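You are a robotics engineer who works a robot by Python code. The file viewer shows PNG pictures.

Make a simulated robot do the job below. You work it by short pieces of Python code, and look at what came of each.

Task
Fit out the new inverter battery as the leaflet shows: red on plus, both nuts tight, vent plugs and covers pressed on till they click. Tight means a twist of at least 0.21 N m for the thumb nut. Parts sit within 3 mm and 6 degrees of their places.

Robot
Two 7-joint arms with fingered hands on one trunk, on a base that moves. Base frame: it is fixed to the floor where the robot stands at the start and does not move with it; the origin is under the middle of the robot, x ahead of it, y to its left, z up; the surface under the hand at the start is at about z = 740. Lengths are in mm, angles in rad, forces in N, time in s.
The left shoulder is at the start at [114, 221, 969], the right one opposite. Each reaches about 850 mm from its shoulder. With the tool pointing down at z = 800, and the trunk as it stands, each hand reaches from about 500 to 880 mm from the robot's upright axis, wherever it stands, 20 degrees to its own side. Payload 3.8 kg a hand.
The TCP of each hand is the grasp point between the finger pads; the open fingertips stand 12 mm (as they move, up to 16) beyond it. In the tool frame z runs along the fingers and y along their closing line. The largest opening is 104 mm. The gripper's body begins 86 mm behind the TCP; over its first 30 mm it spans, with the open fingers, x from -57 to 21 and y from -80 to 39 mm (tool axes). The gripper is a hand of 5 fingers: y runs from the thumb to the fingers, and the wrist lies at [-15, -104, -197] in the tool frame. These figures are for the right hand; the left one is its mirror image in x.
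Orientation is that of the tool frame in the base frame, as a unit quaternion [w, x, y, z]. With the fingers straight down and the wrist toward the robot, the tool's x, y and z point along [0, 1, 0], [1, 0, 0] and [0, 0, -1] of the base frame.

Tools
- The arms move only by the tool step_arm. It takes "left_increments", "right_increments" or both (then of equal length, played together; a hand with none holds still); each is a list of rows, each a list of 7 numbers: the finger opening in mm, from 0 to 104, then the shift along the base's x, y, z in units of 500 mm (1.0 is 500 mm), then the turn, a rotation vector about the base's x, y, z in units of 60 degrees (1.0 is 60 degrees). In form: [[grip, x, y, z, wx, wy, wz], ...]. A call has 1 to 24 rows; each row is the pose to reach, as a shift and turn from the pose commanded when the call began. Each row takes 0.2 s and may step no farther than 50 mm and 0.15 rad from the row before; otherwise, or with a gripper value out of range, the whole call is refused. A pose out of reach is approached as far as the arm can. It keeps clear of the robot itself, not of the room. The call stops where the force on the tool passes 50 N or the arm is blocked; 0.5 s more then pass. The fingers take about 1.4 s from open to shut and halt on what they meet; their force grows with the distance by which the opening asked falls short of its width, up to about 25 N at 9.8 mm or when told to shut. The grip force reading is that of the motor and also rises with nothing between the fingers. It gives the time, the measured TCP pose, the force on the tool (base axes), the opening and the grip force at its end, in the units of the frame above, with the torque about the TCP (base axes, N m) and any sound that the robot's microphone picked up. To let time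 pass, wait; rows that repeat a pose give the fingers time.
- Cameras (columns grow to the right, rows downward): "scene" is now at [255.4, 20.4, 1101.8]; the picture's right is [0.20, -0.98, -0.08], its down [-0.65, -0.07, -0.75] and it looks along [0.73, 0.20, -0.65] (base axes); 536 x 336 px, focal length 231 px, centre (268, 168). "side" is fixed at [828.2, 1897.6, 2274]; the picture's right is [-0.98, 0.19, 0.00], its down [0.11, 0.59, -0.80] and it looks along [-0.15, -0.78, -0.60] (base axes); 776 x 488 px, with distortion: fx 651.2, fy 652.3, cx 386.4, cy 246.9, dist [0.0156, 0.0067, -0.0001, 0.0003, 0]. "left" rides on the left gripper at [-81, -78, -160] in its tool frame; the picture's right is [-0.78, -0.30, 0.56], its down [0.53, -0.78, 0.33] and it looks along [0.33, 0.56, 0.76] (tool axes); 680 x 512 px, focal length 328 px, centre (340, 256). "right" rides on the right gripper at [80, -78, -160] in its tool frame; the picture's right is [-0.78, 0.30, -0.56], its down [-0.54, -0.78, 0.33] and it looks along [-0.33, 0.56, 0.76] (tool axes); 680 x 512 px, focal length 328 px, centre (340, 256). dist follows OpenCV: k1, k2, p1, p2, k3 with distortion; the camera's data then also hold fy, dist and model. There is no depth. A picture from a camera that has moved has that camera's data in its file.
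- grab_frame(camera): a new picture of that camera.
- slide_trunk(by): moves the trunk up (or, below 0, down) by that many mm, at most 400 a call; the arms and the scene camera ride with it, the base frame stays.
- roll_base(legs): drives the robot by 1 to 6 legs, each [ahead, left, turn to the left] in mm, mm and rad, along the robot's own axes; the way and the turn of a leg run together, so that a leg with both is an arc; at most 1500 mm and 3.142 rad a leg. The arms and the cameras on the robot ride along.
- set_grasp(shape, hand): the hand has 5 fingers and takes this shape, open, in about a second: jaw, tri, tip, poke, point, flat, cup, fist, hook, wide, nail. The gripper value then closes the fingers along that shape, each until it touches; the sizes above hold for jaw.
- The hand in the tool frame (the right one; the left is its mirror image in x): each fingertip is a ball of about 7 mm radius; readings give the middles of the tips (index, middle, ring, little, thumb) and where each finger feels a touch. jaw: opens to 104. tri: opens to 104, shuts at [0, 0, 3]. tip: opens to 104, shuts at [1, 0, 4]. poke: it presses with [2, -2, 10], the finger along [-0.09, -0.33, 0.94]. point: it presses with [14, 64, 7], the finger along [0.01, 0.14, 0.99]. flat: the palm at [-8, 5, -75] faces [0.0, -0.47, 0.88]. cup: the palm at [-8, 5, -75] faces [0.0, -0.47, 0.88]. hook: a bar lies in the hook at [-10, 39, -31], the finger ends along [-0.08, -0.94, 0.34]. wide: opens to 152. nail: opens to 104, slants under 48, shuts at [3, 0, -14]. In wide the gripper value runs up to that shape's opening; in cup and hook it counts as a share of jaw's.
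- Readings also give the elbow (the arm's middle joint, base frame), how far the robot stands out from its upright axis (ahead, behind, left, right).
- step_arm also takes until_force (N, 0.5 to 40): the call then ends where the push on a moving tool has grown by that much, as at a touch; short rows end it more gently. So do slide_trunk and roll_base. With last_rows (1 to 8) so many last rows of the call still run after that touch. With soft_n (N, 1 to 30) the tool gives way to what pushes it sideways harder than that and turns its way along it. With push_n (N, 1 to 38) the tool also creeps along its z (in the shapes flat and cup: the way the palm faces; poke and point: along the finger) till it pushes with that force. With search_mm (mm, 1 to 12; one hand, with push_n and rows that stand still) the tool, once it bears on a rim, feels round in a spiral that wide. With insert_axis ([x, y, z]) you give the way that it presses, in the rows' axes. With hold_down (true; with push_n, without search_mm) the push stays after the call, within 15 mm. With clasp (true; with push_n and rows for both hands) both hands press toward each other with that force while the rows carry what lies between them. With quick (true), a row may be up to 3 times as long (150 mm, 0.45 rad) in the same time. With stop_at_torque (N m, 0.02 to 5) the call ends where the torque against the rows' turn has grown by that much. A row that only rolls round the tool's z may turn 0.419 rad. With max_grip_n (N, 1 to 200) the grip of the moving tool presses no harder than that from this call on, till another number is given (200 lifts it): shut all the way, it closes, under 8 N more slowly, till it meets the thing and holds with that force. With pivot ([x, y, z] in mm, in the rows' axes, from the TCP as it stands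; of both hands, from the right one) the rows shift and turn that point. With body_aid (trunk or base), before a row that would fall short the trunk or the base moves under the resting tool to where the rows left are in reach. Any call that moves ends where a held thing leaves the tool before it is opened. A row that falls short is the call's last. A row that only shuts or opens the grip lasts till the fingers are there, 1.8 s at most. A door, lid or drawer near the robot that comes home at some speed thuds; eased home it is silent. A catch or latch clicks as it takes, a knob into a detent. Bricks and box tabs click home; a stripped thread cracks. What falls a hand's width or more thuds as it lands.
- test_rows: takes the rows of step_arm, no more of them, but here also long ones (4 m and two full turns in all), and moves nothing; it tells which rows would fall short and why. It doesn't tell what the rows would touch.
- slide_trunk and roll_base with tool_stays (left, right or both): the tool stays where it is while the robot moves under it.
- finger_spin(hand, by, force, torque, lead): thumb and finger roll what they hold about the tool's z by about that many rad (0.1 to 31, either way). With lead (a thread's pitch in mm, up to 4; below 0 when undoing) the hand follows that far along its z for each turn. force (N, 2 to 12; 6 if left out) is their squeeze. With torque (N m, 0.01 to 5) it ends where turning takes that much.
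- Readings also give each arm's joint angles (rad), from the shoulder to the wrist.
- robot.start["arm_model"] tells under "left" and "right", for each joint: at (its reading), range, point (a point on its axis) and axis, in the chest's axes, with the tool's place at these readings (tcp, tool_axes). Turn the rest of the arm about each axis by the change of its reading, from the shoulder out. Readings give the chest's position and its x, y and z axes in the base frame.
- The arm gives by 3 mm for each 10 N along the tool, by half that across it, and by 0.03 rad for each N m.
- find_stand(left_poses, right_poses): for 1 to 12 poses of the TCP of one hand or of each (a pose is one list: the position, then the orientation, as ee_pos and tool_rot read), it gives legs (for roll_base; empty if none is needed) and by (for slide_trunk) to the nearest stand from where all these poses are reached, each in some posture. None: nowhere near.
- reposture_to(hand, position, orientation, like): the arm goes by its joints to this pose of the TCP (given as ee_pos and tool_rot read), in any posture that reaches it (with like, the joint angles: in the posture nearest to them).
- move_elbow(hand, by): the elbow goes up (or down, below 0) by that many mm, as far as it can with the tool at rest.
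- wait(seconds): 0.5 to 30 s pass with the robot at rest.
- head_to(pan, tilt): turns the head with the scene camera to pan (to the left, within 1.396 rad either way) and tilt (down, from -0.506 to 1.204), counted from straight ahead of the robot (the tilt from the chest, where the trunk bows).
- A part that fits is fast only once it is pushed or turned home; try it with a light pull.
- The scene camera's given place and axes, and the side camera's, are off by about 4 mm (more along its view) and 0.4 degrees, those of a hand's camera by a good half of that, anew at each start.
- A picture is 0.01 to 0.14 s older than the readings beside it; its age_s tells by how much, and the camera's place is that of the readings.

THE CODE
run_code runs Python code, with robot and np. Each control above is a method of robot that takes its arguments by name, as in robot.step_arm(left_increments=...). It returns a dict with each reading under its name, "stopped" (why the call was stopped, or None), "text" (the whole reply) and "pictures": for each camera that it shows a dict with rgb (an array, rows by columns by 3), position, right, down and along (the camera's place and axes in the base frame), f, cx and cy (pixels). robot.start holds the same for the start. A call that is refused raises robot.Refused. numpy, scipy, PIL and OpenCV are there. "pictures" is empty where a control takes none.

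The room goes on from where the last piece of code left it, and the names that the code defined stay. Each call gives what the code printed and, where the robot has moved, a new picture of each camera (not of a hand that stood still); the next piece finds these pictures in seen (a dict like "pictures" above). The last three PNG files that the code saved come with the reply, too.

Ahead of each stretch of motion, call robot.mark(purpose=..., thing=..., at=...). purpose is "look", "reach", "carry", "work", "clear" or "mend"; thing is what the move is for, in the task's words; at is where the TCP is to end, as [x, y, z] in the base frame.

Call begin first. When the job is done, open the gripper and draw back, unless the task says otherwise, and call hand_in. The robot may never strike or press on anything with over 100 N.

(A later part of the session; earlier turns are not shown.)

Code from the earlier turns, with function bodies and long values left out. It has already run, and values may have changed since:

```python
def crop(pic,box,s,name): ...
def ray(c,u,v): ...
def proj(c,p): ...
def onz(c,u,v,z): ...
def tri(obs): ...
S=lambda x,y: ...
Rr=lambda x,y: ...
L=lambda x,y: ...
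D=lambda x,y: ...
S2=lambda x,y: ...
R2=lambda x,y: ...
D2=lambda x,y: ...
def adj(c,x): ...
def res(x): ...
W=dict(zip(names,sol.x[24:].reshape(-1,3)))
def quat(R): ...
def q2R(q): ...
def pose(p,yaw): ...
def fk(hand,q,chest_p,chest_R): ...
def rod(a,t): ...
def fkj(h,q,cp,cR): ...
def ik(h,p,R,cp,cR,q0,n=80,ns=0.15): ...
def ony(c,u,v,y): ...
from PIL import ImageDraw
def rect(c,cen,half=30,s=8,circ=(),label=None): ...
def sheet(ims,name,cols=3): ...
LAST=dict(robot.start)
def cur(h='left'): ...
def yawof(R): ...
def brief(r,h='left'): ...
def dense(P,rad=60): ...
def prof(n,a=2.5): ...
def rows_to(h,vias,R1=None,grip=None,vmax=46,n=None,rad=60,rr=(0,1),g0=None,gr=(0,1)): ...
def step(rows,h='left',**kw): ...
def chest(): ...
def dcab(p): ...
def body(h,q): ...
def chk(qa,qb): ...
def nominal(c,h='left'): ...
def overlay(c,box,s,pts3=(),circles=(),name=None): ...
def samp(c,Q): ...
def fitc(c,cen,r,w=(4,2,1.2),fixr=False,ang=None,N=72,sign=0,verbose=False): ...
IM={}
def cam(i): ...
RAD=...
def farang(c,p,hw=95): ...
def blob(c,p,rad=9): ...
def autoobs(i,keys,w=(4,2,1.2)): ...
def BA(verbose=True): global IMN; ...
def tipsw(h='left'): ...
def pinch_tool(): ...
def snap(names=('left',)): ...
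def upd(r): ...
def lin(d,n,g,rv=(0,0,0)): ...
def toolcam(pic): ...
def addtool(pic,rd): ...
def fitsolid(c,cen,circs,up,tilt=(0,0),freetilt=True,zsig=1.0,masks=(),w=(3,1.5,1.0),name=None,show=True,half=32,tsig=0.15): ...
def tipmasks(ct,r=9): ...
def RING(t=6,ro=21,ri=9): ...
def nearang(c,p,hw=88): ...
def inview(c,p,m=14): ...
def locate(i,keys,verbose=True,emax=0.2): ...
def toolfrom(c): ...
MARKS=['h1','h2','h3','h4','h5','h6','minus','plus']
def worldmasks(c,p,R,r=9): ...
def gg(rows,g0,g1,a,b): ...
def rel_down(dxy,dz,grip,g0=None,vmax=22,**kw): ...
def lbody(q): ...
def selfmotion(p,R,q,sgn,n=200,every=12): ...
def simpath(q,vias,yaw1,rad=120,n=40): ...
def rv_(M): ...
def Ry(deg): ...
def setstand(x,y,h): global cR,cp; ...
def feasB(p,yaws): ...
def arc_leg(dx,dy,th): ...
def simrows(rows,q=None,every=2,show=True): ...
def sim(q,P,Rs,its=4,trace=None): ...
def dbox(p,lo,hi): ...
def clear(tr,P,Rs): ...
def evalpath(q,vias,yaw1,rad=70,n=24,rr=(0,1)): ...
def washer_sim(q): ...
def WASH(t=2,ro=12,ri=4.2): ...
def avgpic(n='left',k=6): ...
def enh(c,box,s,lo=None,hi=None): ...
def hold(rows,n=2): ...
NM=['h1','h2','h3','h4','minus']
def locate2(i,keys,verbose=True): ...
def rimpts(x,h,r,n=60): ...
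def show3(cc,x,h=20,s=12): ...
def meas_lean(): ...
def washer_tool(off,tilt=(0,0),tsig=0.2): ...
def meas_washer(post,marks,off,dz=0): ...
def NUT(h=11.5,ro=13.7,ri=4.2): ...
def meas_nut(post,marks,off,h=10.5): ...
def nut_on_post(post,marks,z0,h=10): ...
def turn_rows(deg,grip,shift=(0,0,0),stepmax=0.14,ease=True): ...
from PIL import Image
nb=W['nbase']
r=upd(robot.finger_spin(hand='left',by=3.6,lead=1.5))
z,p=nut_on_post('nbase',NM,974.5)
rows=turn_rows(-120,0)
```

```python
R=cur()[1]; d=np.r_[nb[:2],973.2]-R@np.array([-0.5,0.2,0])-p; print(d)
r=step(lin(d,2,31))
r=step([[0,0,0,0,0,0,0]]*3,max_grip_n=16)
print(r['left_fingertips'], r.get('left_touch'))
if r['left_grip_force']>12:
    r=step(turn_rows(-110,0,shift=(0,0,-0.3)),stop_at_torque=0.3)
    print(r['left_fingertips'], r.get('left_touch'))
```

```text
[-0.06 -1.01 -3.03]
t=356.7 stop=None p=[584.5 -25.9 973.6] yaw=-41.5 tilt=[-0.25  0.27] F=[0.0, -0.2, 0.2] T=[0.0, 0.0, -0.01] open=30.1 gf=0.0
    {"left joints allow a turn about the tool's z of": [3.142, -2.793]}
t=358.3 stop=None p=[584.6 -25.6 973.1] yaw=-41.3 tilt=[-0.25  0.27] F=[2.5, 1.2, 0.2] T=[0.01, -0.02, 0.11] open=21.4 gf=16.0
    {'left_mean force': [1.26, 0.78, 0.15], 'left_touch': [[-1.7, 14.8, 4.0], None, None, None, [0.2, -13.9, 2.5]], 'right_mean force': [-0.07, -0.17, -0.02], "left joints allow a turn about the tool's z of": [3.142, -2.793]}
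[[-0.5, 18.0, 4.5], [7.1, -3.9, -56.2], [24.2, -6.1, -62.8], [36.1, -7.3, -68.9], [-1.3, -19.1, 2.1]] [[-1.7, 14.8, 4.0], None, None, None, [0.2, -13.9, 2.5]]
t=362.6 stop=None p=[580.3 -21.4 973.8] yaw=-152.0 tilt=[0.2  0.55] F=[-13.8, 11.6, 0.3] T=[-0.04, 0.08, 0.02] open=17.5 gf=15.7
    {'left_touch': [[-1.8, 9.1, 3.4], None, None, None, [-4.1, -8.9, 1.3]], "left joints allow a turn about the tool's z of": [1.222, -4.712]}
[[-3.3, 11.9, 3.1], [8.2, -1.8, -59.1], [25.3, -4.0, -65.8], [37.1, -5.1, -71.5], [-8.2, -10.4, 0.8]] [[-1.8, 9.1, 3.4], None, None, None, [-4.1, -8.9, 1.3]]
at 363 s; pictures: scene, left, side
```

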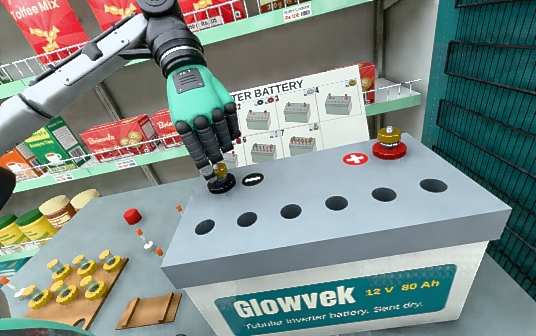

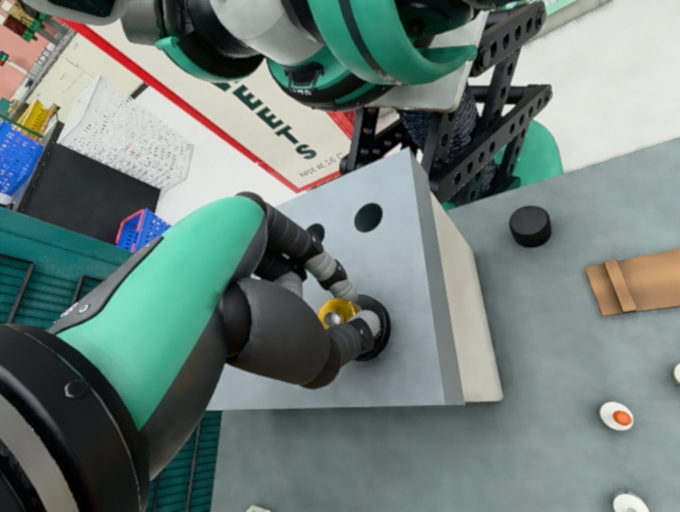

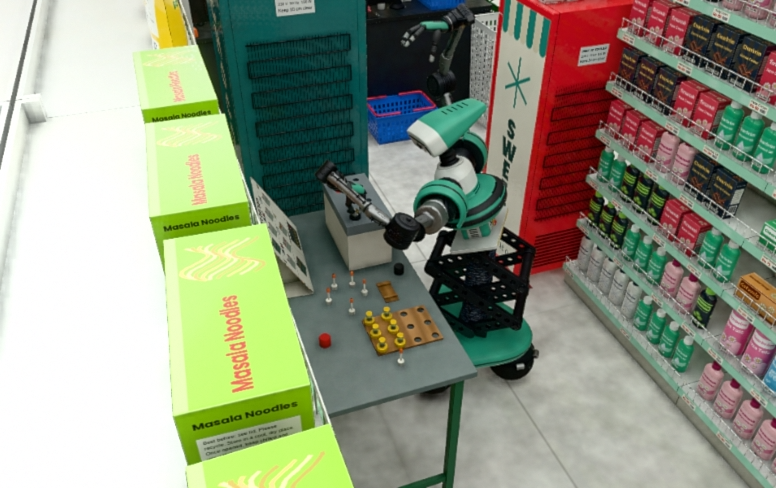

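```python
robot.mark(purpose='mend',thing='thumb nut on the minus post',at=[584.6,-26.5,973.2])
r=step([[38,0,0,0,0,0,0]]*3)
i,j=snap(('left','scene')); cs=locate(j,MARKS); cl=locate(i,['h1','h2']); p,R=toolfrom(cl); print(p, R.T@(np.r_[nb[:2],974.3]-p))
u=proj(cs,nb+[0,0,24]).astype(int); ul=proj(cl,nb+[0,0,24]).astype(int)
cc=[(nb+[0,0,38],3),(nb+[0,0,18],12,(255,0,255)),(nb+[0,0,31],13.7,(0,255,255))]
sheet([overlay(cs,(u[0]-24,u[1]-24,u[0]+24,u[1]+24),10,[],cc),overlay(cl,(ul[0]-40,ul[1]-40,ul[0]+40,ul[1]+40),6,[],cc)],'a.png',2)
```

```text
t=364.8 stop=None p=[580.  -21.1 972.4] yaw=-152.3 tilt=[0.18 0.96] F=[-0.4, -0.4, -0.1] T=[0.02, 0.01, -0.04] open=40.6 gf=0.1
    {'left_mean force': [-2.4, 2.64, -0.29], 'right_mean force': [0.18, -0.12, -0.03], "left joints allow a turn about the tool's z of": [1.222, -4.712]}
scene65 ['h1', 'h2', 'h3', 'h4', 'h5', 'h6', 'minus', 'plus'] rms px 0.06 corr [ 0.12  0.27 -0.29] [-0.03  0.04 -0.02]
left65 ['h1'] rms px 0.01 corr [0.21 0.88 0.05] [-0.02  0.01  0.  ]
[579.99 -21.86 971.53] [ 6.25 -1.85 -2.86]
at 365 s; pictures: scene, left, side, a.png
```

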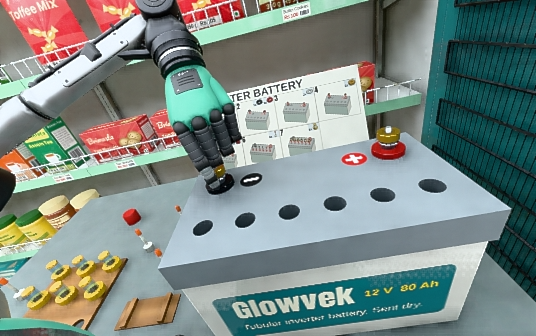

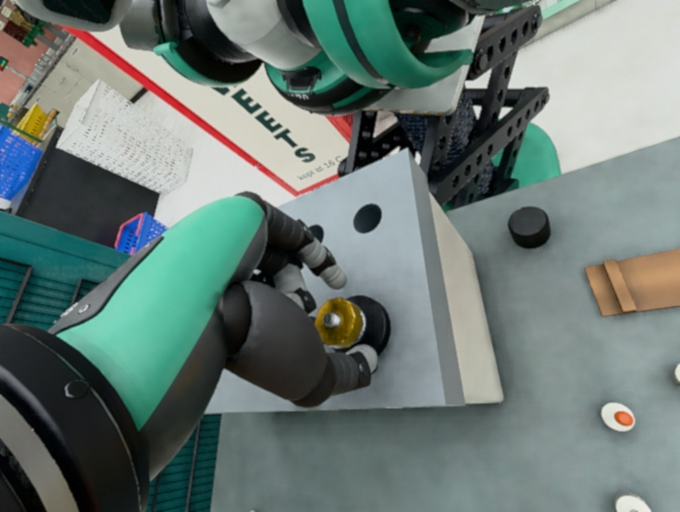

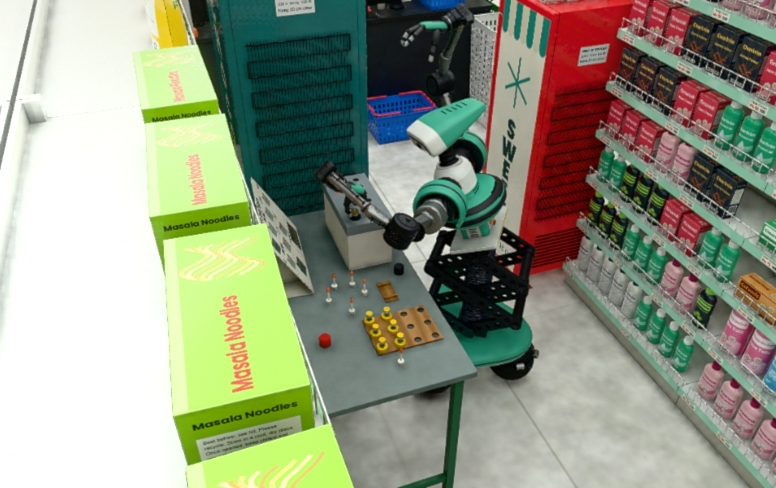

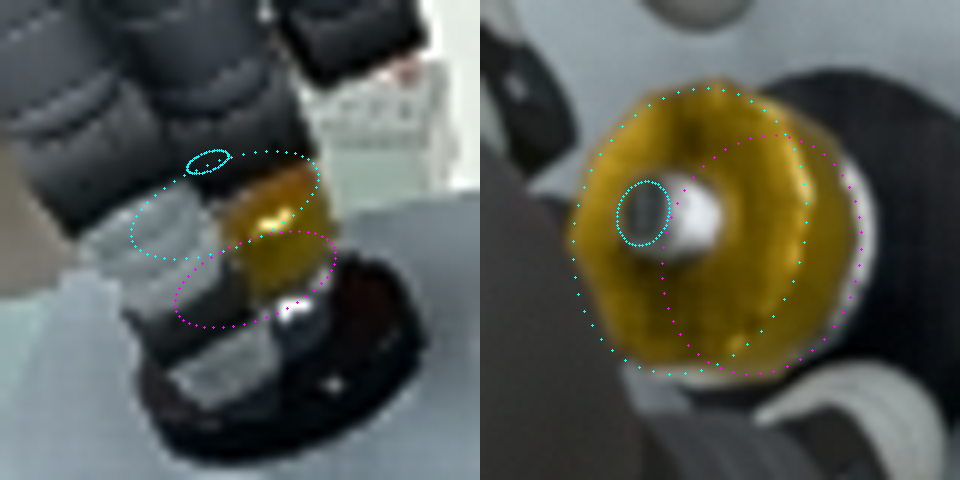

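```python
d=np.r_[nb[:2],973.2]-R@np.array([-0.5,0.2,0])-p; print(d)
r=step(hold(lin(d,3,36),1))
i=snap(('left',)); cl=locate(i,['h1','h2']); p,R=toolfrom(cl); print(p, R.T@(np.r_[nb[:2],974.3]-p))
```

```text
[ 5.01 -5.03  1.66]
t=365.8 stop=None p=[589.6 -30.4 974.8] yaw=-151.6 tilt=[0.31 0.08] F=[0.4, 0.2, -0.8] T=[0.03, 0.03, -0.01] open=33.9 gf=0.0
    {"left joints allow a turn about the tool's z of": [1.222, -4.712]}
left66 ['h1', 'h2'] rms px 0.05 corr [ 1.27  0.62 -0.16] [-0.02  0.03 -0.01]
[590.44 -31.72 974.47] [-7.33  2.68  0.21]
at 366 s; pictures: scene, left, side
```

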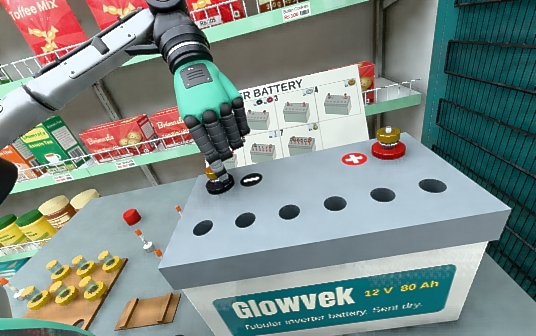

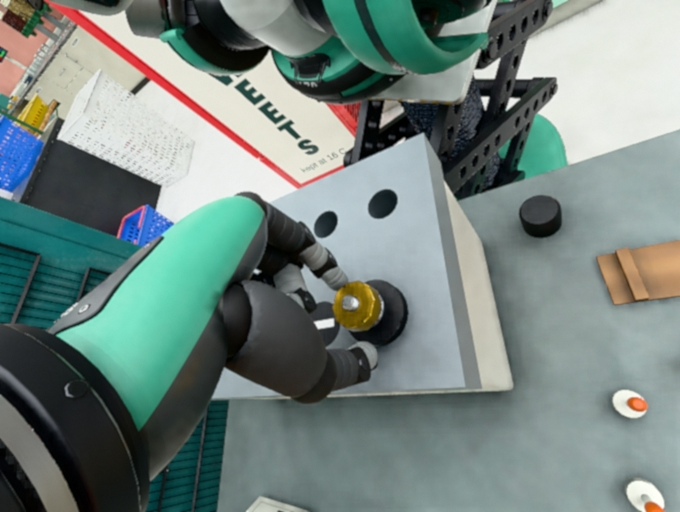

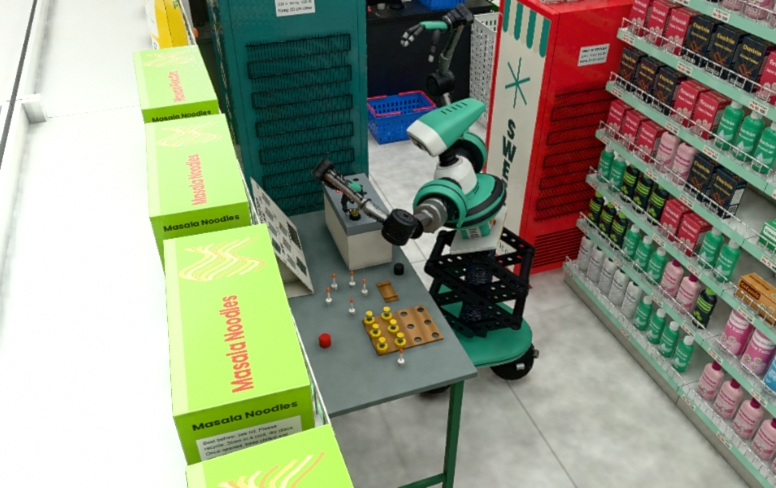

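```python
d=np.r_[nb[:2],973.2]-R@np.array([-0.5,0.2,0])-p; print(d)
r=step(hold(lin(d,3,34),1))
i=snap(('left',)); cl=locate(i,['h1','h2']); p,R=toolfrom(cl); print(p, R.T@(np.r_[nb[:2],974.3]-p))
```

```text
[-5.44  4.83 -1.27]
t=366.9 stop=None p=[584.6 -27.7 973.3] yaw=-151.6 tilt=[0.31 0.08] F=[-0.2, -0.1, 0.8] T=[-0.01, 0.02, 0.0] open=33.8 gf=0.0
    {"left joints allow a turn about the tool's z of": [1.222, -4.712]}
left67 ['h1'] rms px 0.0 corr [ 0.32  0.11 -0.02] [-0.    0.01  0.  ]
[584.6  -27.12 973.35] [-0.52 -0.26 -0.95]
at 367 s; pictures: scene, left, side
```

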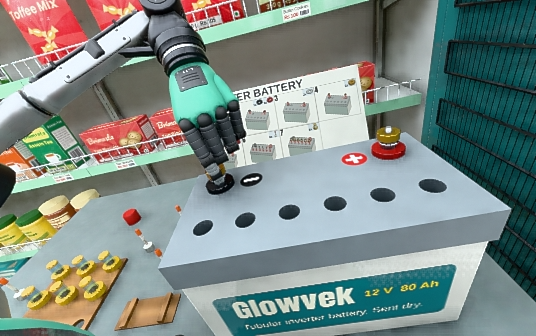

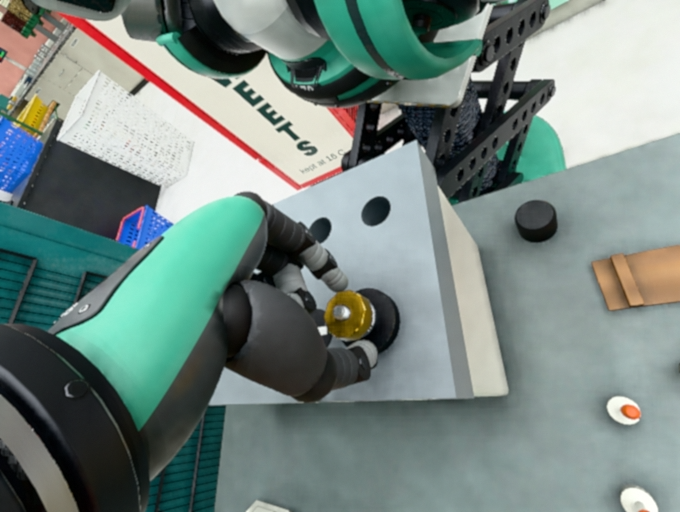

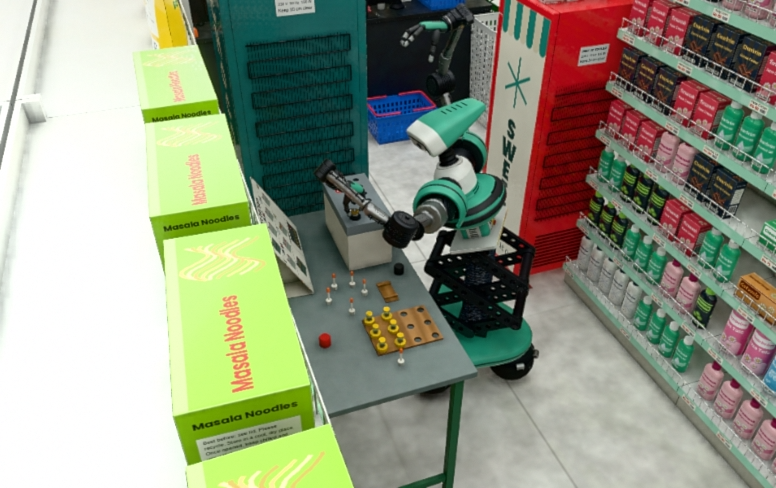

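```python
robot.mark(purpose='work',thing='thumb nut on the minus post',at=[584.6,-27,973.2])
r=step([[0,0,0,0,0,0,0]]*3,max_grip_n=18)
print(r['left_fingertips'], r.get('left_touch'))
T0=r['left_wrist_torque'][2]
if r['left_grip_force']>13:
    r=step(turn_rows(-36,0,stepmax=0.07,ease=False),stop_at_torque=float(max(0.08,0.28-T0)))
    print(r['left_fingertips'], r.get('left_touch'))
```

```text
t=368.7 stop=None p=[584.9 -27.9 972.9] yaw=-151.4 tilt=[0.31 0.08] F=[0.9, -0.5, 0.4] T=[0.0, 0.01, 0.1] open=22.3 gf=18.0
    {'left_mean force': [0.4, -0.11, 0.16], 'left_touch': [[-1.4, 13.5, 4.2], None, None, None, [-0.3, -15.8, 3.0]], 'right_mean force': [0.09, 0.05, -0.11], "left joints allow a turn about the tool's z of": [1.222, -4.712]}
[[-1.3, 17.9, 3.7], [8.1, -3.2, -55.7], [24.7, -6.6, -64.8], [35.5, -7.1, -69.4], [-0.4, -19.0, 3.0]] [[-1.4, 13.5, 4.2], None, None, None, [-0.3, -15.8, 3.0]]
t=371.4 stop=None p=[585.7 -23.5 972.5] yaw=172.3 tilt=[0.41 0.05] F=[1.6, 8.1, 0.3] T=[0.01, -0.01, 0.01] open=21.5 gf=17.6
    {'left_touch': [[-1.8, 12.3, 4.3], None, None, None, [-1.3, -11.5, 2.4]], "left joints allow a turn about the tool's z of": [0.524, -5.236]}
[[-4.7, 15.8, 3.7], [7.7, -2.6, -59.3], [24.2, -4.1, -66.2], [37.6, -4.6, -70.6], [-2.4, -16.5, 2.4]] [[-1.8, 12.3, 4.3], None, None, None, [-1.3, -11.5, 2.4]]
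at 371 s; pictures: scene, left, side
```

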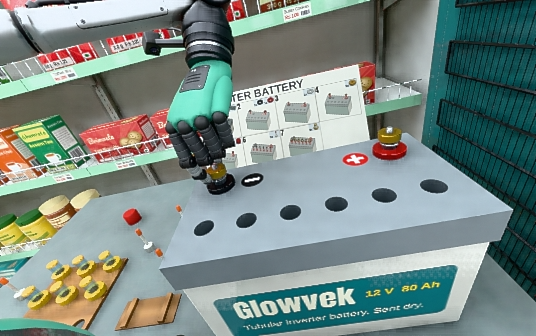

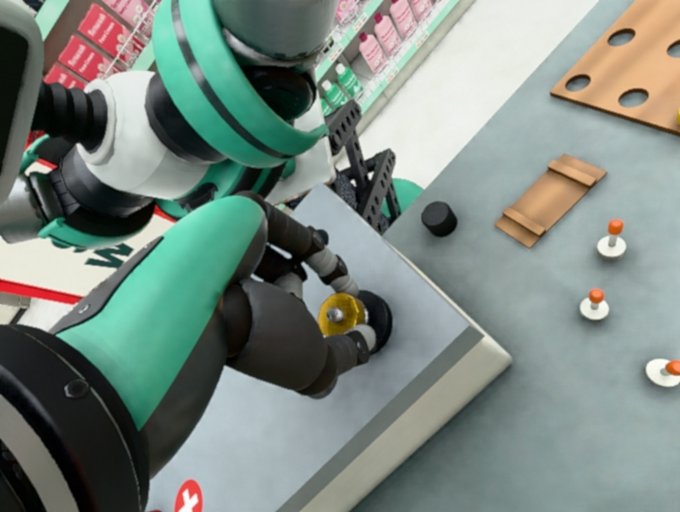

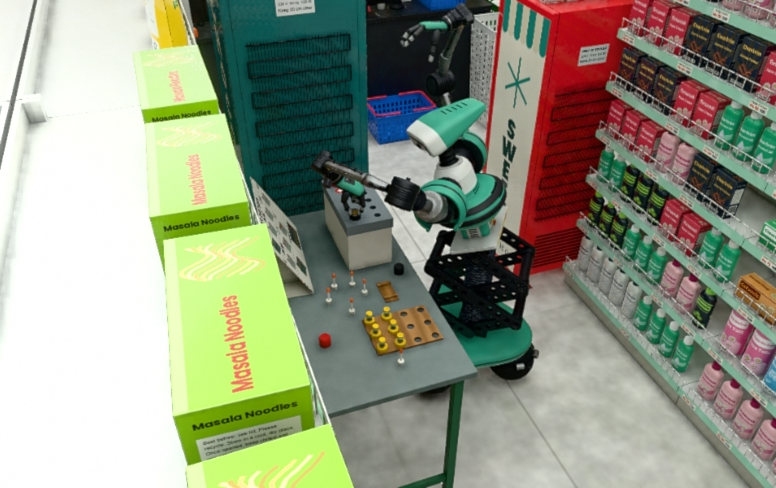

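```python
i=snap(('left',)); locate(i,['h1','h2'])
ids=[k for k in IM if k.startswith('left')][-7:]; print(ids)
ims=[]
for k in ids:
    c=cam(k); g=np.linspace(-20,20,320); X,Y=np.meshgrid(g,g)
    P=np.stack([nb[0]-Y,nb[1]-X,0*X+974.5],-1); I=samp(c,P)
    im=Image.fromarray(np.clip(I,0,255).astype(np.uint8)); ImageDraw.Draw(im).text((4,4),k,fill=(255,255,0)); ims.append(im)
sheet(ims,'a.png',4)
```

```text
no marks left68
['left62', 'left63', 'left64', 'left65', 'left66', 'left67', 'left68']
at 371 s; pictures: a.png
```

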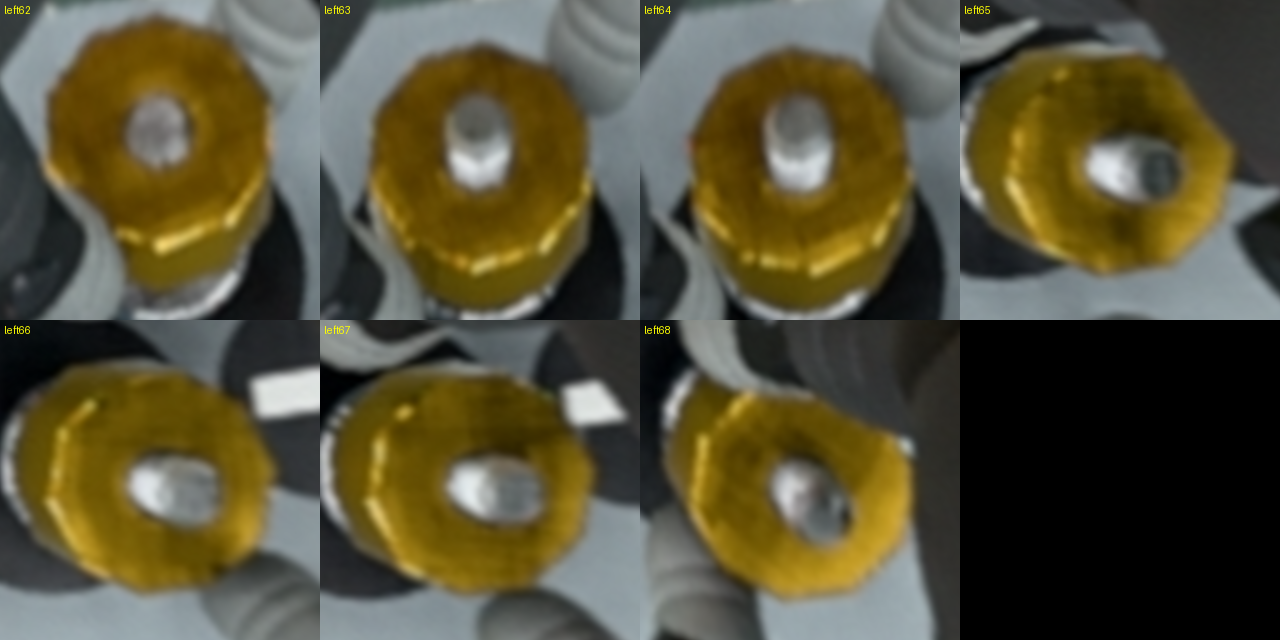

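```python
robot.mark(purpose='mend',thing='thumb nut on the minus post',at=[584.6,-26.5,973.2])
r=step([[50,0,0,0,0,0,0]]*2)
r=upd(robot.set_grasp(shape='tri',hand='left')); brief(r); print(r['left_fingertips'], r['left_joint angles'])
```

```text
t=373.5 stop=None p=[585.3 -24.6 973.8] yaw=172.3 tilt=[0.41 0.05] F=[0.2, 0.5, -0.1] T=[-0.02, -0.03, -0.03] open=49.3 gf=0.0
    {'left_mean force': [0.31, 1.69, -0.07], 'right_mean force': [0.07, -0.16, 0.14], "left joints allow a turn about the tool's z of": [0.524, -5.236]}
t=374.4 stop=None p=[585.2 -24.8 973.3] yaw=172.3 tilt=[0.42 0.22] F=[0.5, 0.2, -1.4] T=[0.0, 0.0, 0.02] open=94.9 gf=0.2
[[-7.9, 58.0, 2.7], [9.3, 52.6, 6.1], [24.7, -6.7, -56.5], [36.1, -8.2, -62.3], [0.3, -59.0, 2.6]] [0.11, 2.271, 0.415, 1.719, 2.709, -2.018, -2.306]
at 375 s; pictures: scene, left, side
```

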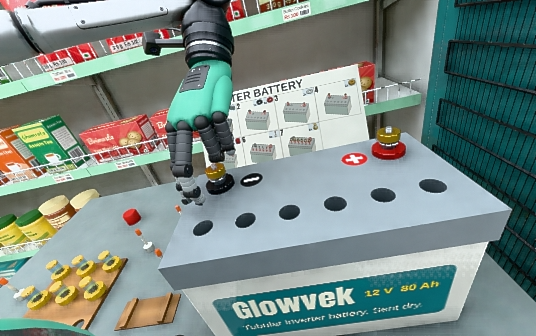

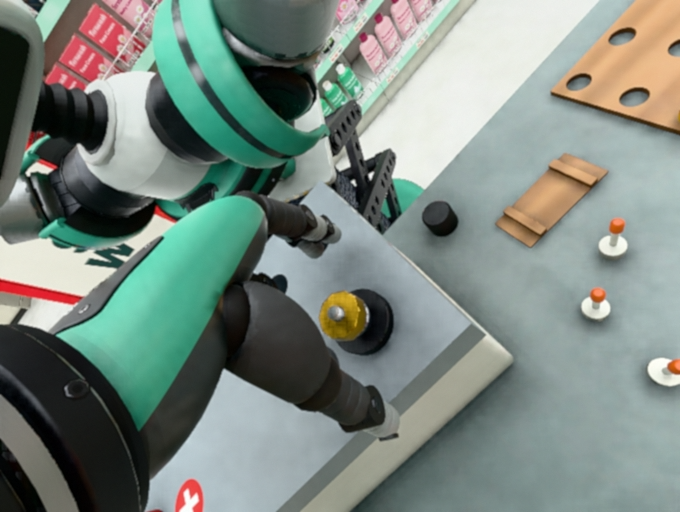

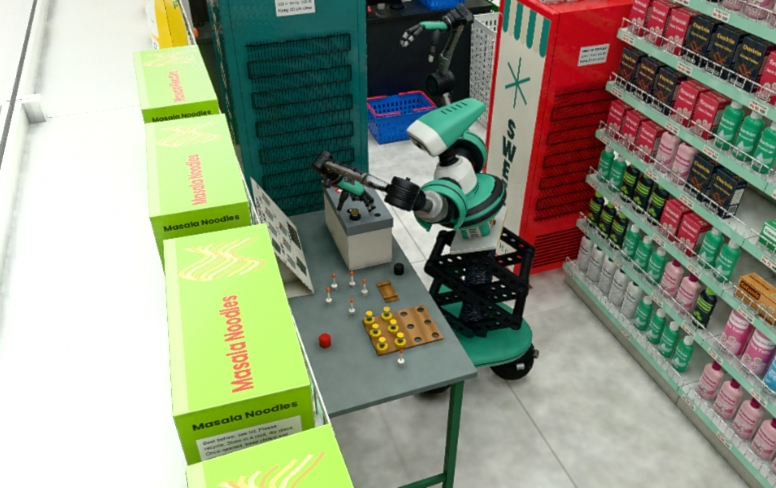

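```python
rows=turn_rows(152,44,shift=(-1.2,0.8,0)); rows=gg(rows,100,42,6,len(rows)); print(len(rows)); simrows(rows,every=4)
r=step(hold(rows,1)); print(r['left_fingertips'])
i=snap(('left',)); cl=locate(i,NM); p,R=toolfrom(cl); print(p, R.T@(np.r_[nb[:2],974.3]-p))
```

```text
21
0 [585. -24. 972.] cam [ 671.   49. 1132.] [ 0.14  2.3   0.36  1.72  2.74 -1.99 -2.3 ] elb [ 452.  179. 1166.] wr [ 689.  -49. 1169.]
4 [584. -24. 972.] cam [ 622.   82. 1132.] [ 0.32  2.22  0.18  1.75  2.84 -1.8  -1.89] elb [ 429.  211. 1156.] wr [ 687.    6. 1169.]
8 [584. -23. 972.] cam [ 561.   87. 1132.] [ 0.63  2.18 -0.07  1.87  2.84 -1.53 -1.46] elb [ 389.  246. 1142.] wr [ 656.   56. 1169.]
12 [584. -23. 972.] cam [ 507.   59. 1132.] [ 0.91  2.32 -0.33  2.05  2.85 -1.22 -1.08] elb [ 325.  257. 1154.] wr [ 604.   82. 1169.]
16 [584. -23. 972.] cam [ 475.    6. 1132.] [ 1.04  2.55 -0.42  2.24  2.8  -0.92 -0.63] elb [ 259.  238. 1177.] wr [ 546.   77. 1169.]
20 [584. -23. 972.] cam [ 473.  -42. 1132.] [ 1.14  2.55 -0.35  2.36  2.44 -0.86  0.08] elb [ 241.  246. 1165.] wr [ 507.   52. 1169.]
20 [584. -23. 972.] cam [ 473.  -42. 1132.] [ 1.14  2.55 -0.35  2.36  2.44 -0.86  0.08] elb [ 241.  246. 1165.] wr [ 507.   52. 1169.]
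t=381.3 stop=None p=[584.3 -29.  973.8] yaw=-35.7 tilt=[-0.16  0.31] F=[0.1, -0.2, 0.8] T=[-0.02, 0.03, 0.0] open=41.1 gf=0.0
    {"left joints allow a turn about the tool's z of": [1.745, -2.618]}
[[-9.5, 28.1, 3.6], [8.5, 27.4, 4.5], [25.7, -6.7, -54.4], [35.8, -8.3, -60.7], [-0.8, -29.2, 3.0]]
left69 ['h1', 'h2', 'h3', 'h4', 'minus'] rms px 0.03 corr [-0.08  0.61 -1.11] [-0.03 -0.01 -0.1 ]
[582.74 -25.73 973.4 ] [ 0.4   1.97 -0.91]
at 381 s; pictures: scene, left, side
```

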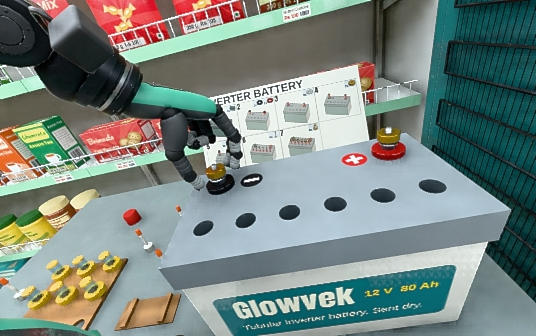

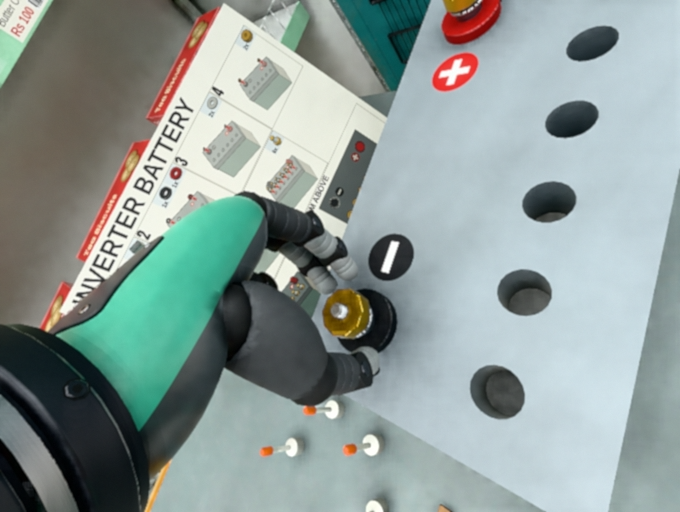

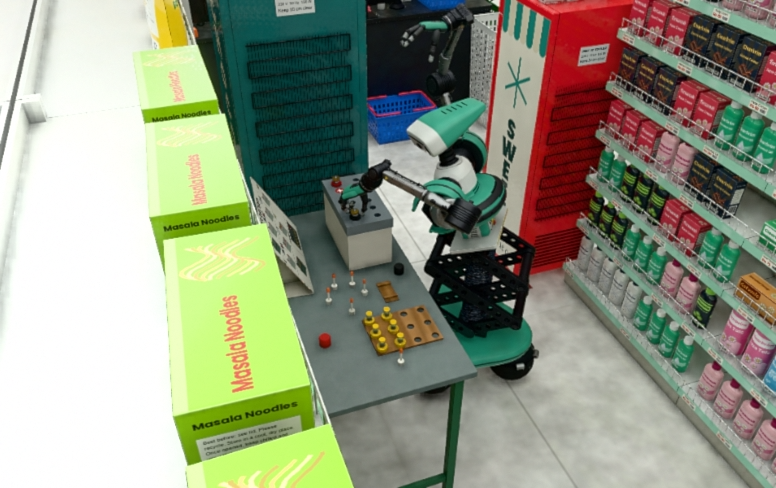

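```python
robot.mark(purpose='work',thing='thumb nut on the minus post',at=[584,-26,973.2])
d=R@np.array([0.7,1.0,0])
r=step(lin(d,2,0)+[[0]+list(d/500)+[0,0,0]]*2,max_grip_n=22)
print(r['left_fingertips'], r.get('left_touch'),r['left_joint angles'])
T0=r['left_wrist_torque'][2]
```

```text
t=383.2 stop=None p=[584.2 -29.4 973.7] yaw=-35.9 tilt=[-0.21  0.15] F=[-2.7, -0.5, 0.3] T=[-0.03, 0.01, -0.08] open=20.1 gf=22.4
    {'left_mean force': [-3.06, -0.55, 0.23], 'left_touch': [[-6.4, 13.6, 3.2], [6.9, 14.8, 3.0], None, None, [-0.4, -11.8, 3.1]], 'right_mean force': [0.17, -0.03, 0.09], "left joints allow a turn about the tool's z of": [1.745, -2.618]}
[[-8.6, 17.0, 4.2], [10.2, 16.9, 3.2], [24.1, -7.4, -61.8], [35.8, -8.9, -67.8], [0.6, -17.4, 3.3]] [[-6.4, 13.6, 3.2], [6.9, 14.8, 3.0], None, None, [-0.4, -11.8, 3.1]] [1.229, 2.304, -0.332, 2.356, 2.194, -1.033, 0.283]
at 383 s; pictures: scene, left, side
```

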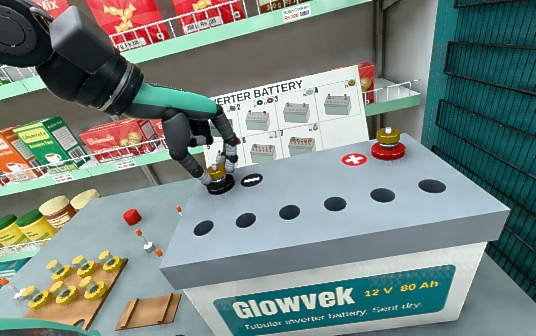

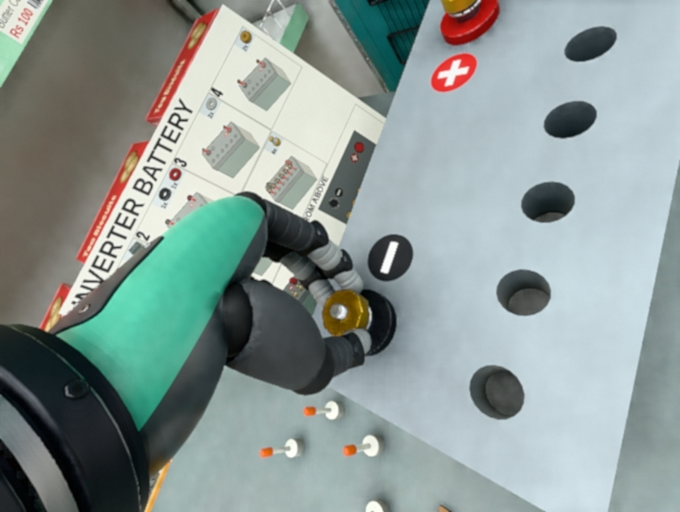

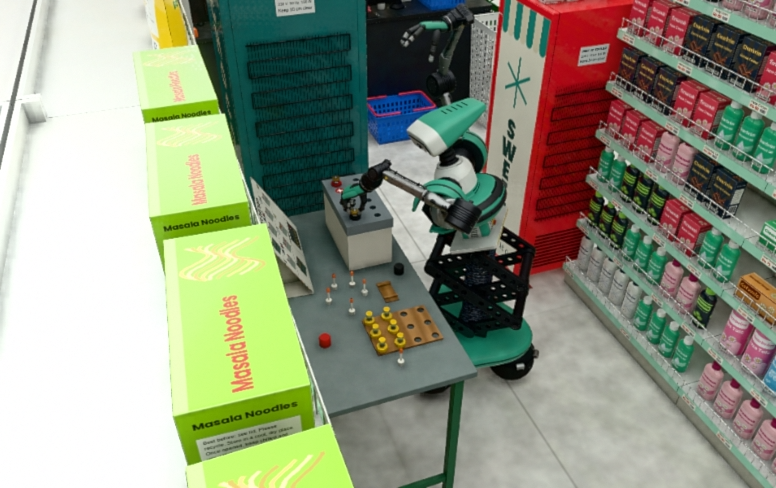

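```python
r=step(turn_rows(-26,0,stepmax=0.06,ease=False),stop_at_torque=float(0.27-T0))
print(r['left_fingertips'], r.get('left_touch'))
```

```text
t=385.7 stop=None p=[584.6 -29.2 973.7] yaw=-61.3 tilt=[-0.25  0.05] F=[-2.1, 2.3, 1.3] T=[0.0, 0.0, 0.21] open=19.2 gf=21.6
    {'left_touch': [[-6.2, 11.9, 4.1], [8.2, 12.2, 3.4], None, None, [-2.9, -11.5, 2.7]], "left joints allow a turn about the tool's z of": [1.222, -3.142]}
[[-8.0, 15.3, 3.3], [10.4, 15.9, 3.4], [25.0, -4.1, -66.3], [37.0, -4.5, -71.0], [-3.7, -16.8, 3.0]] [[-6.2, 11.9, 4.1], [8.2, 12.2, 3.4], None, None, [-2.9, -11.5, 2.7]]
at 386 s; pictures: scene, left, side
```

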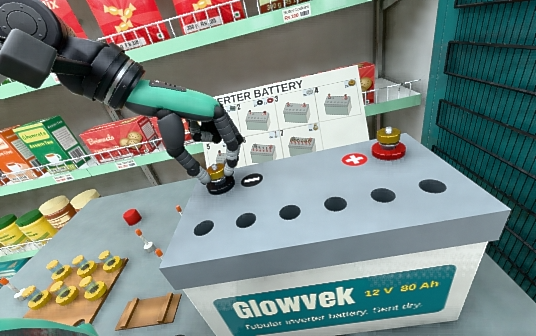

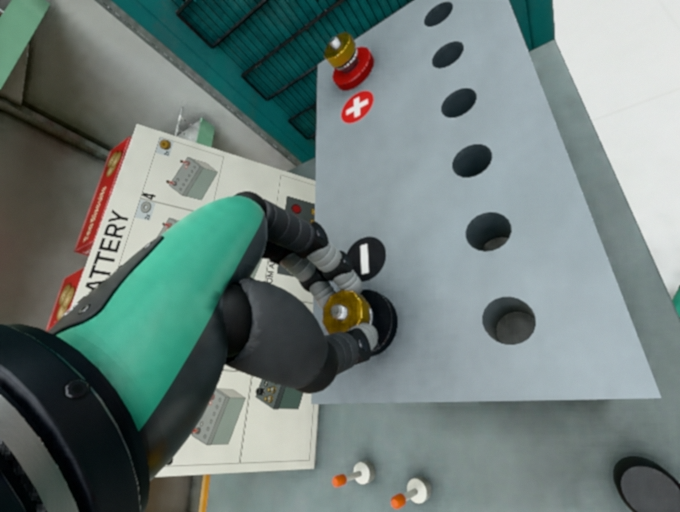

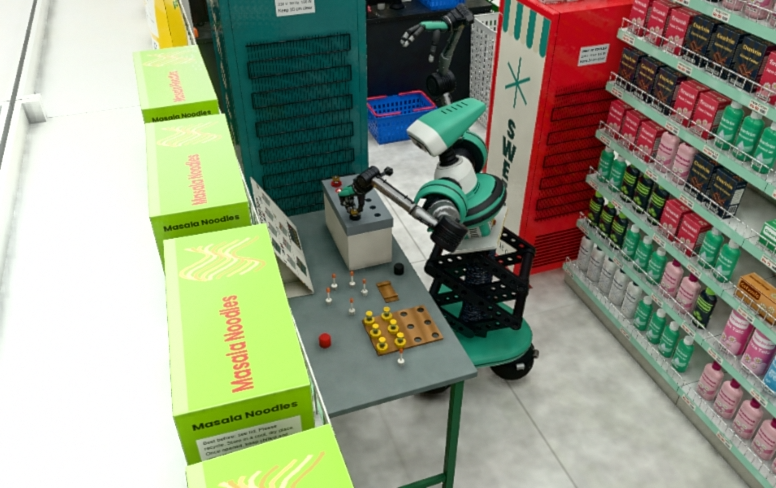

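```python
i0=snap(('left',)); locate(i0,NM)
r=step(turn_rows(-20,0,stepmax=0.06,ease=False),stop_at_torque=0.08,max_grip_n=25)
print(r['left_fingertips'], r.get('left_touch'))
i1=snap(('left',)); locate(i1,NM)
ims=[rect(cam(k),np.r_[nb[:2],974.5],half=20,s=10,label=k) for k in ('left69',i0,i1)]; sheet(ims,'a.png',3)
```

```text
left70 ['h1', 'h2', 'h3', 'h4', 'minus'] rms px 0.08 corr [ 0.69  0.89 -0.43] [-0.05  0.   -0.08]
t=386.7 stop=stopped in row 3 (left hand): the torque grew by the amount asked; the commanded pose is now the measured one p=[583.2 -27.3 972.5] yaw=-64.1 tilt=[-0.03  0.11] F=[-2.7, 0.0, 1.3] T=[0.01, -0.01, 0.29] open=18.9 gf=25.2
    {'left_touch': [[-5.6, 11.5, 2.5], [6.9, 13.2, 3.9], None, None, [-1.3, -11.8, 2.9]], "left joints allow a turn about the tool's z of": [1.222, -3.142], 'stopped in row 3 (left hand)': 'the torque grew by the amount asked; the commanded pose is now the measured one'}
[[-8.2, 15.6, 3.3], [7.2, 17.6, 4.1], [25.0, -4.1, -66.3], [37.0, -4.5, -71.0], [-3.0, -15.7, 4.1]] [[-5.6, 11.5, 2.5], [6.9, 13.2, 3.9], None, None, [-1.3, -11.8, 2.9]]
left71 ['h1', 'h2', 'h3', 'h4', 'minus'] rms px 0.06 corr [-0.32  1.43 -0.49] [-0.05 -0.02 -0.08]
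at 387 s; pictures: scene, side, a.png
```

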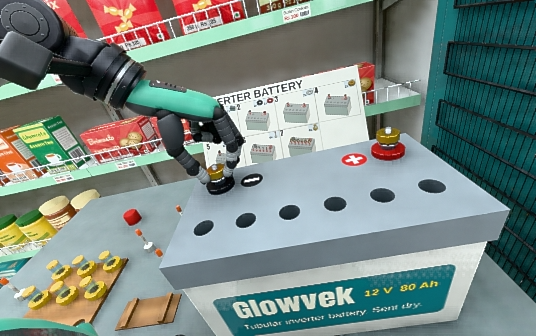

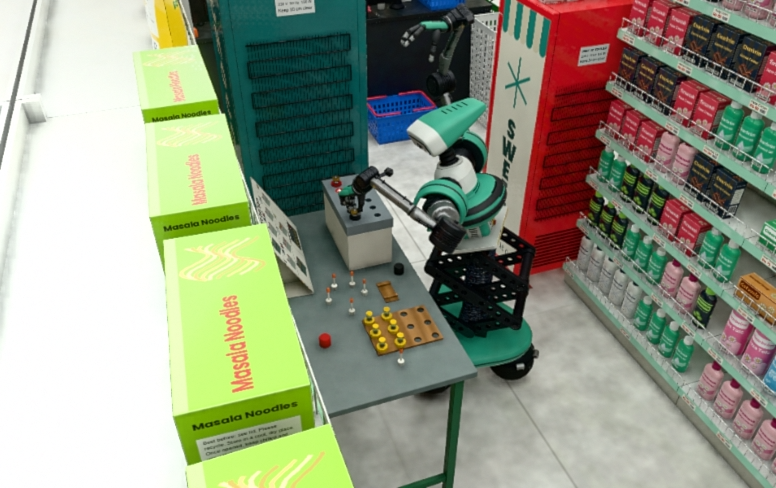

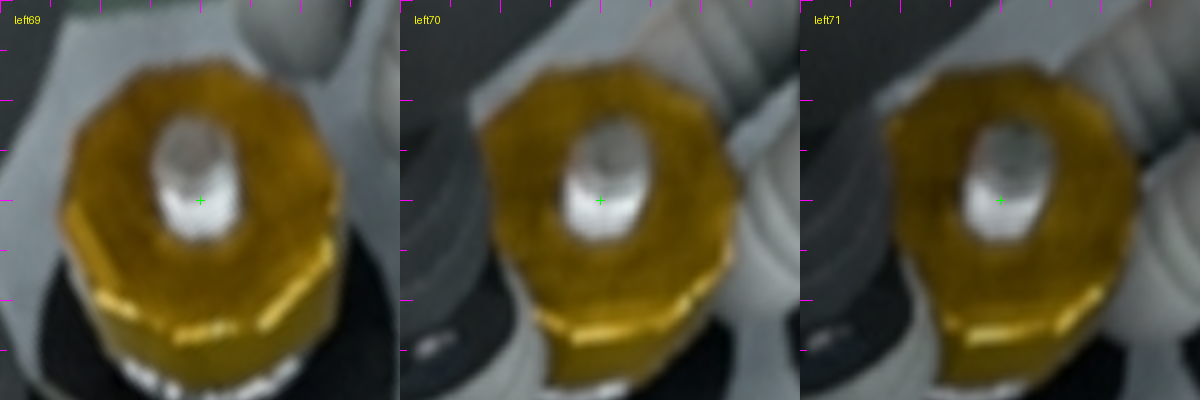

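```python
q=np.array(LAST['left_joint angles']); cp,cR=chest(); print(q,LAST['left_elbow'],LAST['robot x, y, heading'],cp)
rc=W['redcover']; bc=W['blackcover']; print(rc,bc,RAD['redcover'],RAD['blackcover'])
for yw in (10,-10,-30,-45):
    q1,s=evalpath(q,[[584,-26,1020],[600,60,1030],[720,330,920],[rc[0],rc[1],850],[rc[0],rc[1],762]],yw); print(yw,s)
    for y2 in (-30,-45,-60):
        q2,s=evalpath(q1,[[rc[0],rc[1],830],[680,200,1020],[615,-100,1050],[622,-263,1030],[622,-263,978]],y2); print('    ',y2,s)
```

```text
[ 1.34  2.05 -0.45  2.22  2.3  -1.21 -0.23] [337.7, 299.9, 1067.4] [87.8, -118.1, -0.484] [ 151.9 -152.5  990.6]
[749.1  378.76 769.48] [439.67  60.58 770.79] 17 17
10 err 0.0 elbowclr 220 camclr 188 jump 0.11 q [ 1.29  2.08 -1.35  1.48  1.88 -0.61  0.06] elb [ 336.  305. 1052.] len 608
     -30 err 0.0 elbowclr 220 camclr 194 jump 0.15 q [ 0.09  2.55  0.71  1.98  1.96 -0.96  1.  ] elb [ 437.  113. 1214.] len 834
     -45 err 0.0 elbowclr 220 camclr 194 jump 0.13 q [ 0.15  2.55  0.6   1.97  2.17 -0.8   0.6 ] elb [ 427.  120. 1217.] len 834
     -60 err 0.0 elbowclr 220 camclr 194 jump 0.14 q [ 0.12  2.51  0.58  1.93  2.37 -0.76  0.17] elb [ 437.  128. 1208.] len 834
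-10 err 0.0 elbowclr 198 camclr 188 jump 0.11 q [ 1.49  2.01 -1.44  1.31  2.17 -0.78 -0.58] elb [ 342.  310. 1022.] len 608
     -30 err 0.0 elbowclr 198 camclr 194 jump 0.15 q [ 0.09  2.55  0.71  1.98  1.96 -0.96  1.  ] elb [ 437.  113. 1214.] len 834
     -45 err 0.0 elbowclr 198 camclr 194 jump 0.13 q [ 0.15  2.55  0.6   1.97  2.17 -0.8   0.6 ] elb [ 427.  120. 1217.] len 834
     -60 err 0.0 elbowclr 198 camclr 194 jump 0.15 q [ 0.12  2.51  0.57  1.93  2.37 -0.76  0.16] elb [ 436.  128. 1209.] len 834
-30 err 0.0 elbowclr 186 camclr 188 jump 0.11 q [ 1.53  1.89 -1.44  1.07  2.38 -1.03 -1.08] elb [ 371.  305. 1006.] len 608
     -30 err 0.0 elbowclr 186 camclr 194 jump 0.15 q [ 0.09  2.55  0.71  1.98  1.96 -0.96  1.  ] elb [ 437.  113. 1214.] len 834
     -45 err 0.0 elbowclr 186 camclr 194 jump 0.14 q [ 0.15  2.55  0.6   1.97  2.17 -0.8   0.6 ] elb [ 427.  120. 1217.] len 834
     -60 err 0.0 elbowclr 186 camclr 194 jump 0.16 q [ 0.13  2.51  0.57  1.93  2.38 -0.75  0.16] elb [ 435.  127. 1210.] len 834
-45 err 0.0 elbowclr 179 camclr 188 jump 0.11 q [ 1.44  1.76 -1.35  0.83  2.46 -1.27 -1.39] elb [406. 293. 996.] len 608
     -30 err 0.1 elbowclr 179 camclr 194 jump 0.15 q [ 0.09  2.55  0.71  1.98  1.96 -0.96  1.  ] elb [ 437.  113. 1214.] len 834
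     -45 err 0.1 elbowclr 179 camclr 194 jump 0.14 q [ 0.15  2.55  0.6   1.97  2.17 -0.8   0.6 ] elb [ 427.  120. 1217.] len 834
     -60 err 0.0 elbowclr 179 camclr 194 jump 0.17 q [ 0.13  2.52  0.56  1.93  2.39 -0.75  0.15] elb [ 433.  126. 1211.] len 834
at 387 s; pictures: none, as the robot has not moved
```

```python
robot.mark(purpose='clear',thing='thumb nut on the minus post',at=[584,-27,1005])
r=step([[56,0,0,0,0,0,0]]*2+lin([0,0,32],2,56))
assert r['stopped'] is None
robot.mark(purpose='reach',thing='red cover',at=[rc[0],rc[1],763])
rows=rows_to('left',[[590,10,1030],[640,150,1010],[730,345,900],[rc[0],rc[1],845],[rc[0],rc[1],792]],Ry(-18),grip=56,vmax=46,rad=80)
print(len(rows))
r=step(hold(rows,2)); print(r['left_fingertips'],r['left_elbow'])
```

```text
t=389.9 stop=None p=[ 583.8  -27.7 1005.8] yaw=-64.5 tilt=[-0.16  0.2 ] F=[0.0, 0.4, -0.8] T=[-0.03, 0.01, -0.01] open=56.0 gf=0.0
    {"left joints allow a turn about the tool's z of": [2.094, -2.793]}
14
t=393.4 stop=None p=[748.8 380.3 791.5] yaw=-17.8 tilt=[0.28 0.2 ] F=[0.1, -0.2, -0.6] T=[0.01, 0.0, 0.0] open=56.5 gf=0.1
    {'left_mean force': [0.32, -0.05, 0.0], 'right_mean force': [-0.11, 0.07, -0.11], "left joints allow a turn about the tool's z of": [0.698, -2.967]}
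[[-7.5, 35.4, 4.4], [8.0, 34.8, 4.1], [24.8, -7.4, -56.0], [35.2, -7.7, -62.2], [0.3, -36.6, 3.4]] [344.5, 313.4, 1020.2]
at 393 s; pictures: scene, left, side
```

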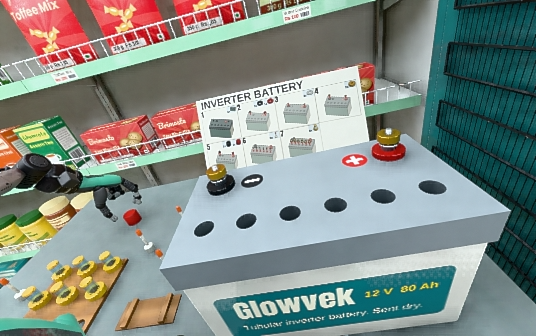

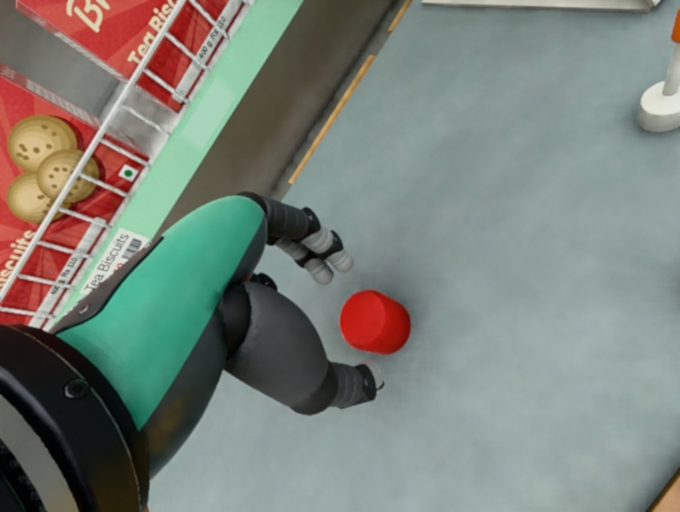

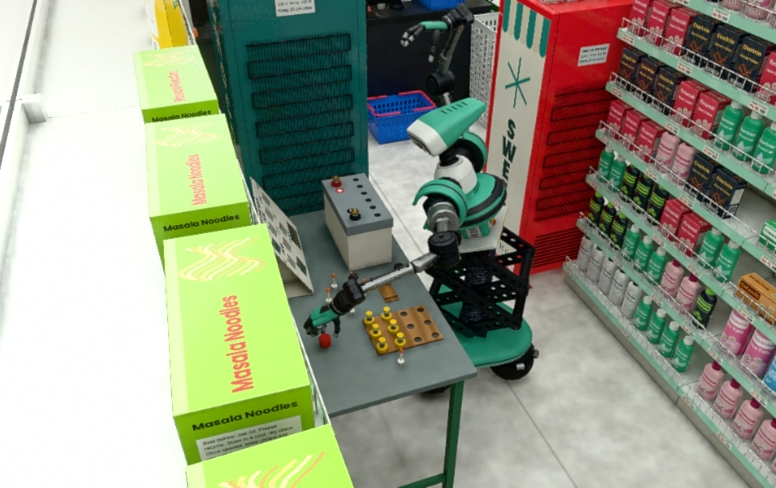

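```python
i,j=snap(('left','scene')); cl=cam(i); p,R=toolfrom(cl); print(p)
res=[]
for (rt,rb,h) in [(17,17,29),(17,18,29),(17,19,29),(17,17.5,30),(17.5,17.5,29),(17,17,30),(18,18,29)]:
    x1,e1,a=fitsolid(cl,[rc[0],rc[1],740.2+h],[(0,rt,'far',88,0),(-h,rb,'near',88,0)],[0,0,1],masks=worldmasks(cl,p,R,8.5),zsig=0.05,half=34,w=(4,2,1,0.7),freetilt=False,name=str((rt,rb,h)))
    print(rt,rb,h,x1[:3],round(e1,3)); res.append(a)
u=proj(cl,rc-[0,0,14]).astype(int)
g=cl['rgb'][u[1]-45:u[1]+45,u[0]-45:u[0]+45,0].astype(float); g=np.clip((g-150)/(230-150),0,1)*255
sheet(res[:5]+[Image.fromarray(g.astype(np.uint8)).resize((480,480),Image.BICUBIC).convert('RGB')],'a.png',3)
```

```text
[750.2  379.11 789.83]
17 17 29 [748.8  378.16 769.2 ] 0.33
17 18 29 [749.66 377.04 769.21] 0.301
17 19 29 [751.38 377.44 769.21] 0.339
17 17.5 30 [749.26 377.77 770.21] 0.376
17.5 17.5 29 [749.2  377.68 769.21] 0.327
17 17 30 [748.68 377.86 770.2 ] 0.306
18 18 29 [749.7  377.07 769.21] 0.404
at 393 s; pictures: a.png
```

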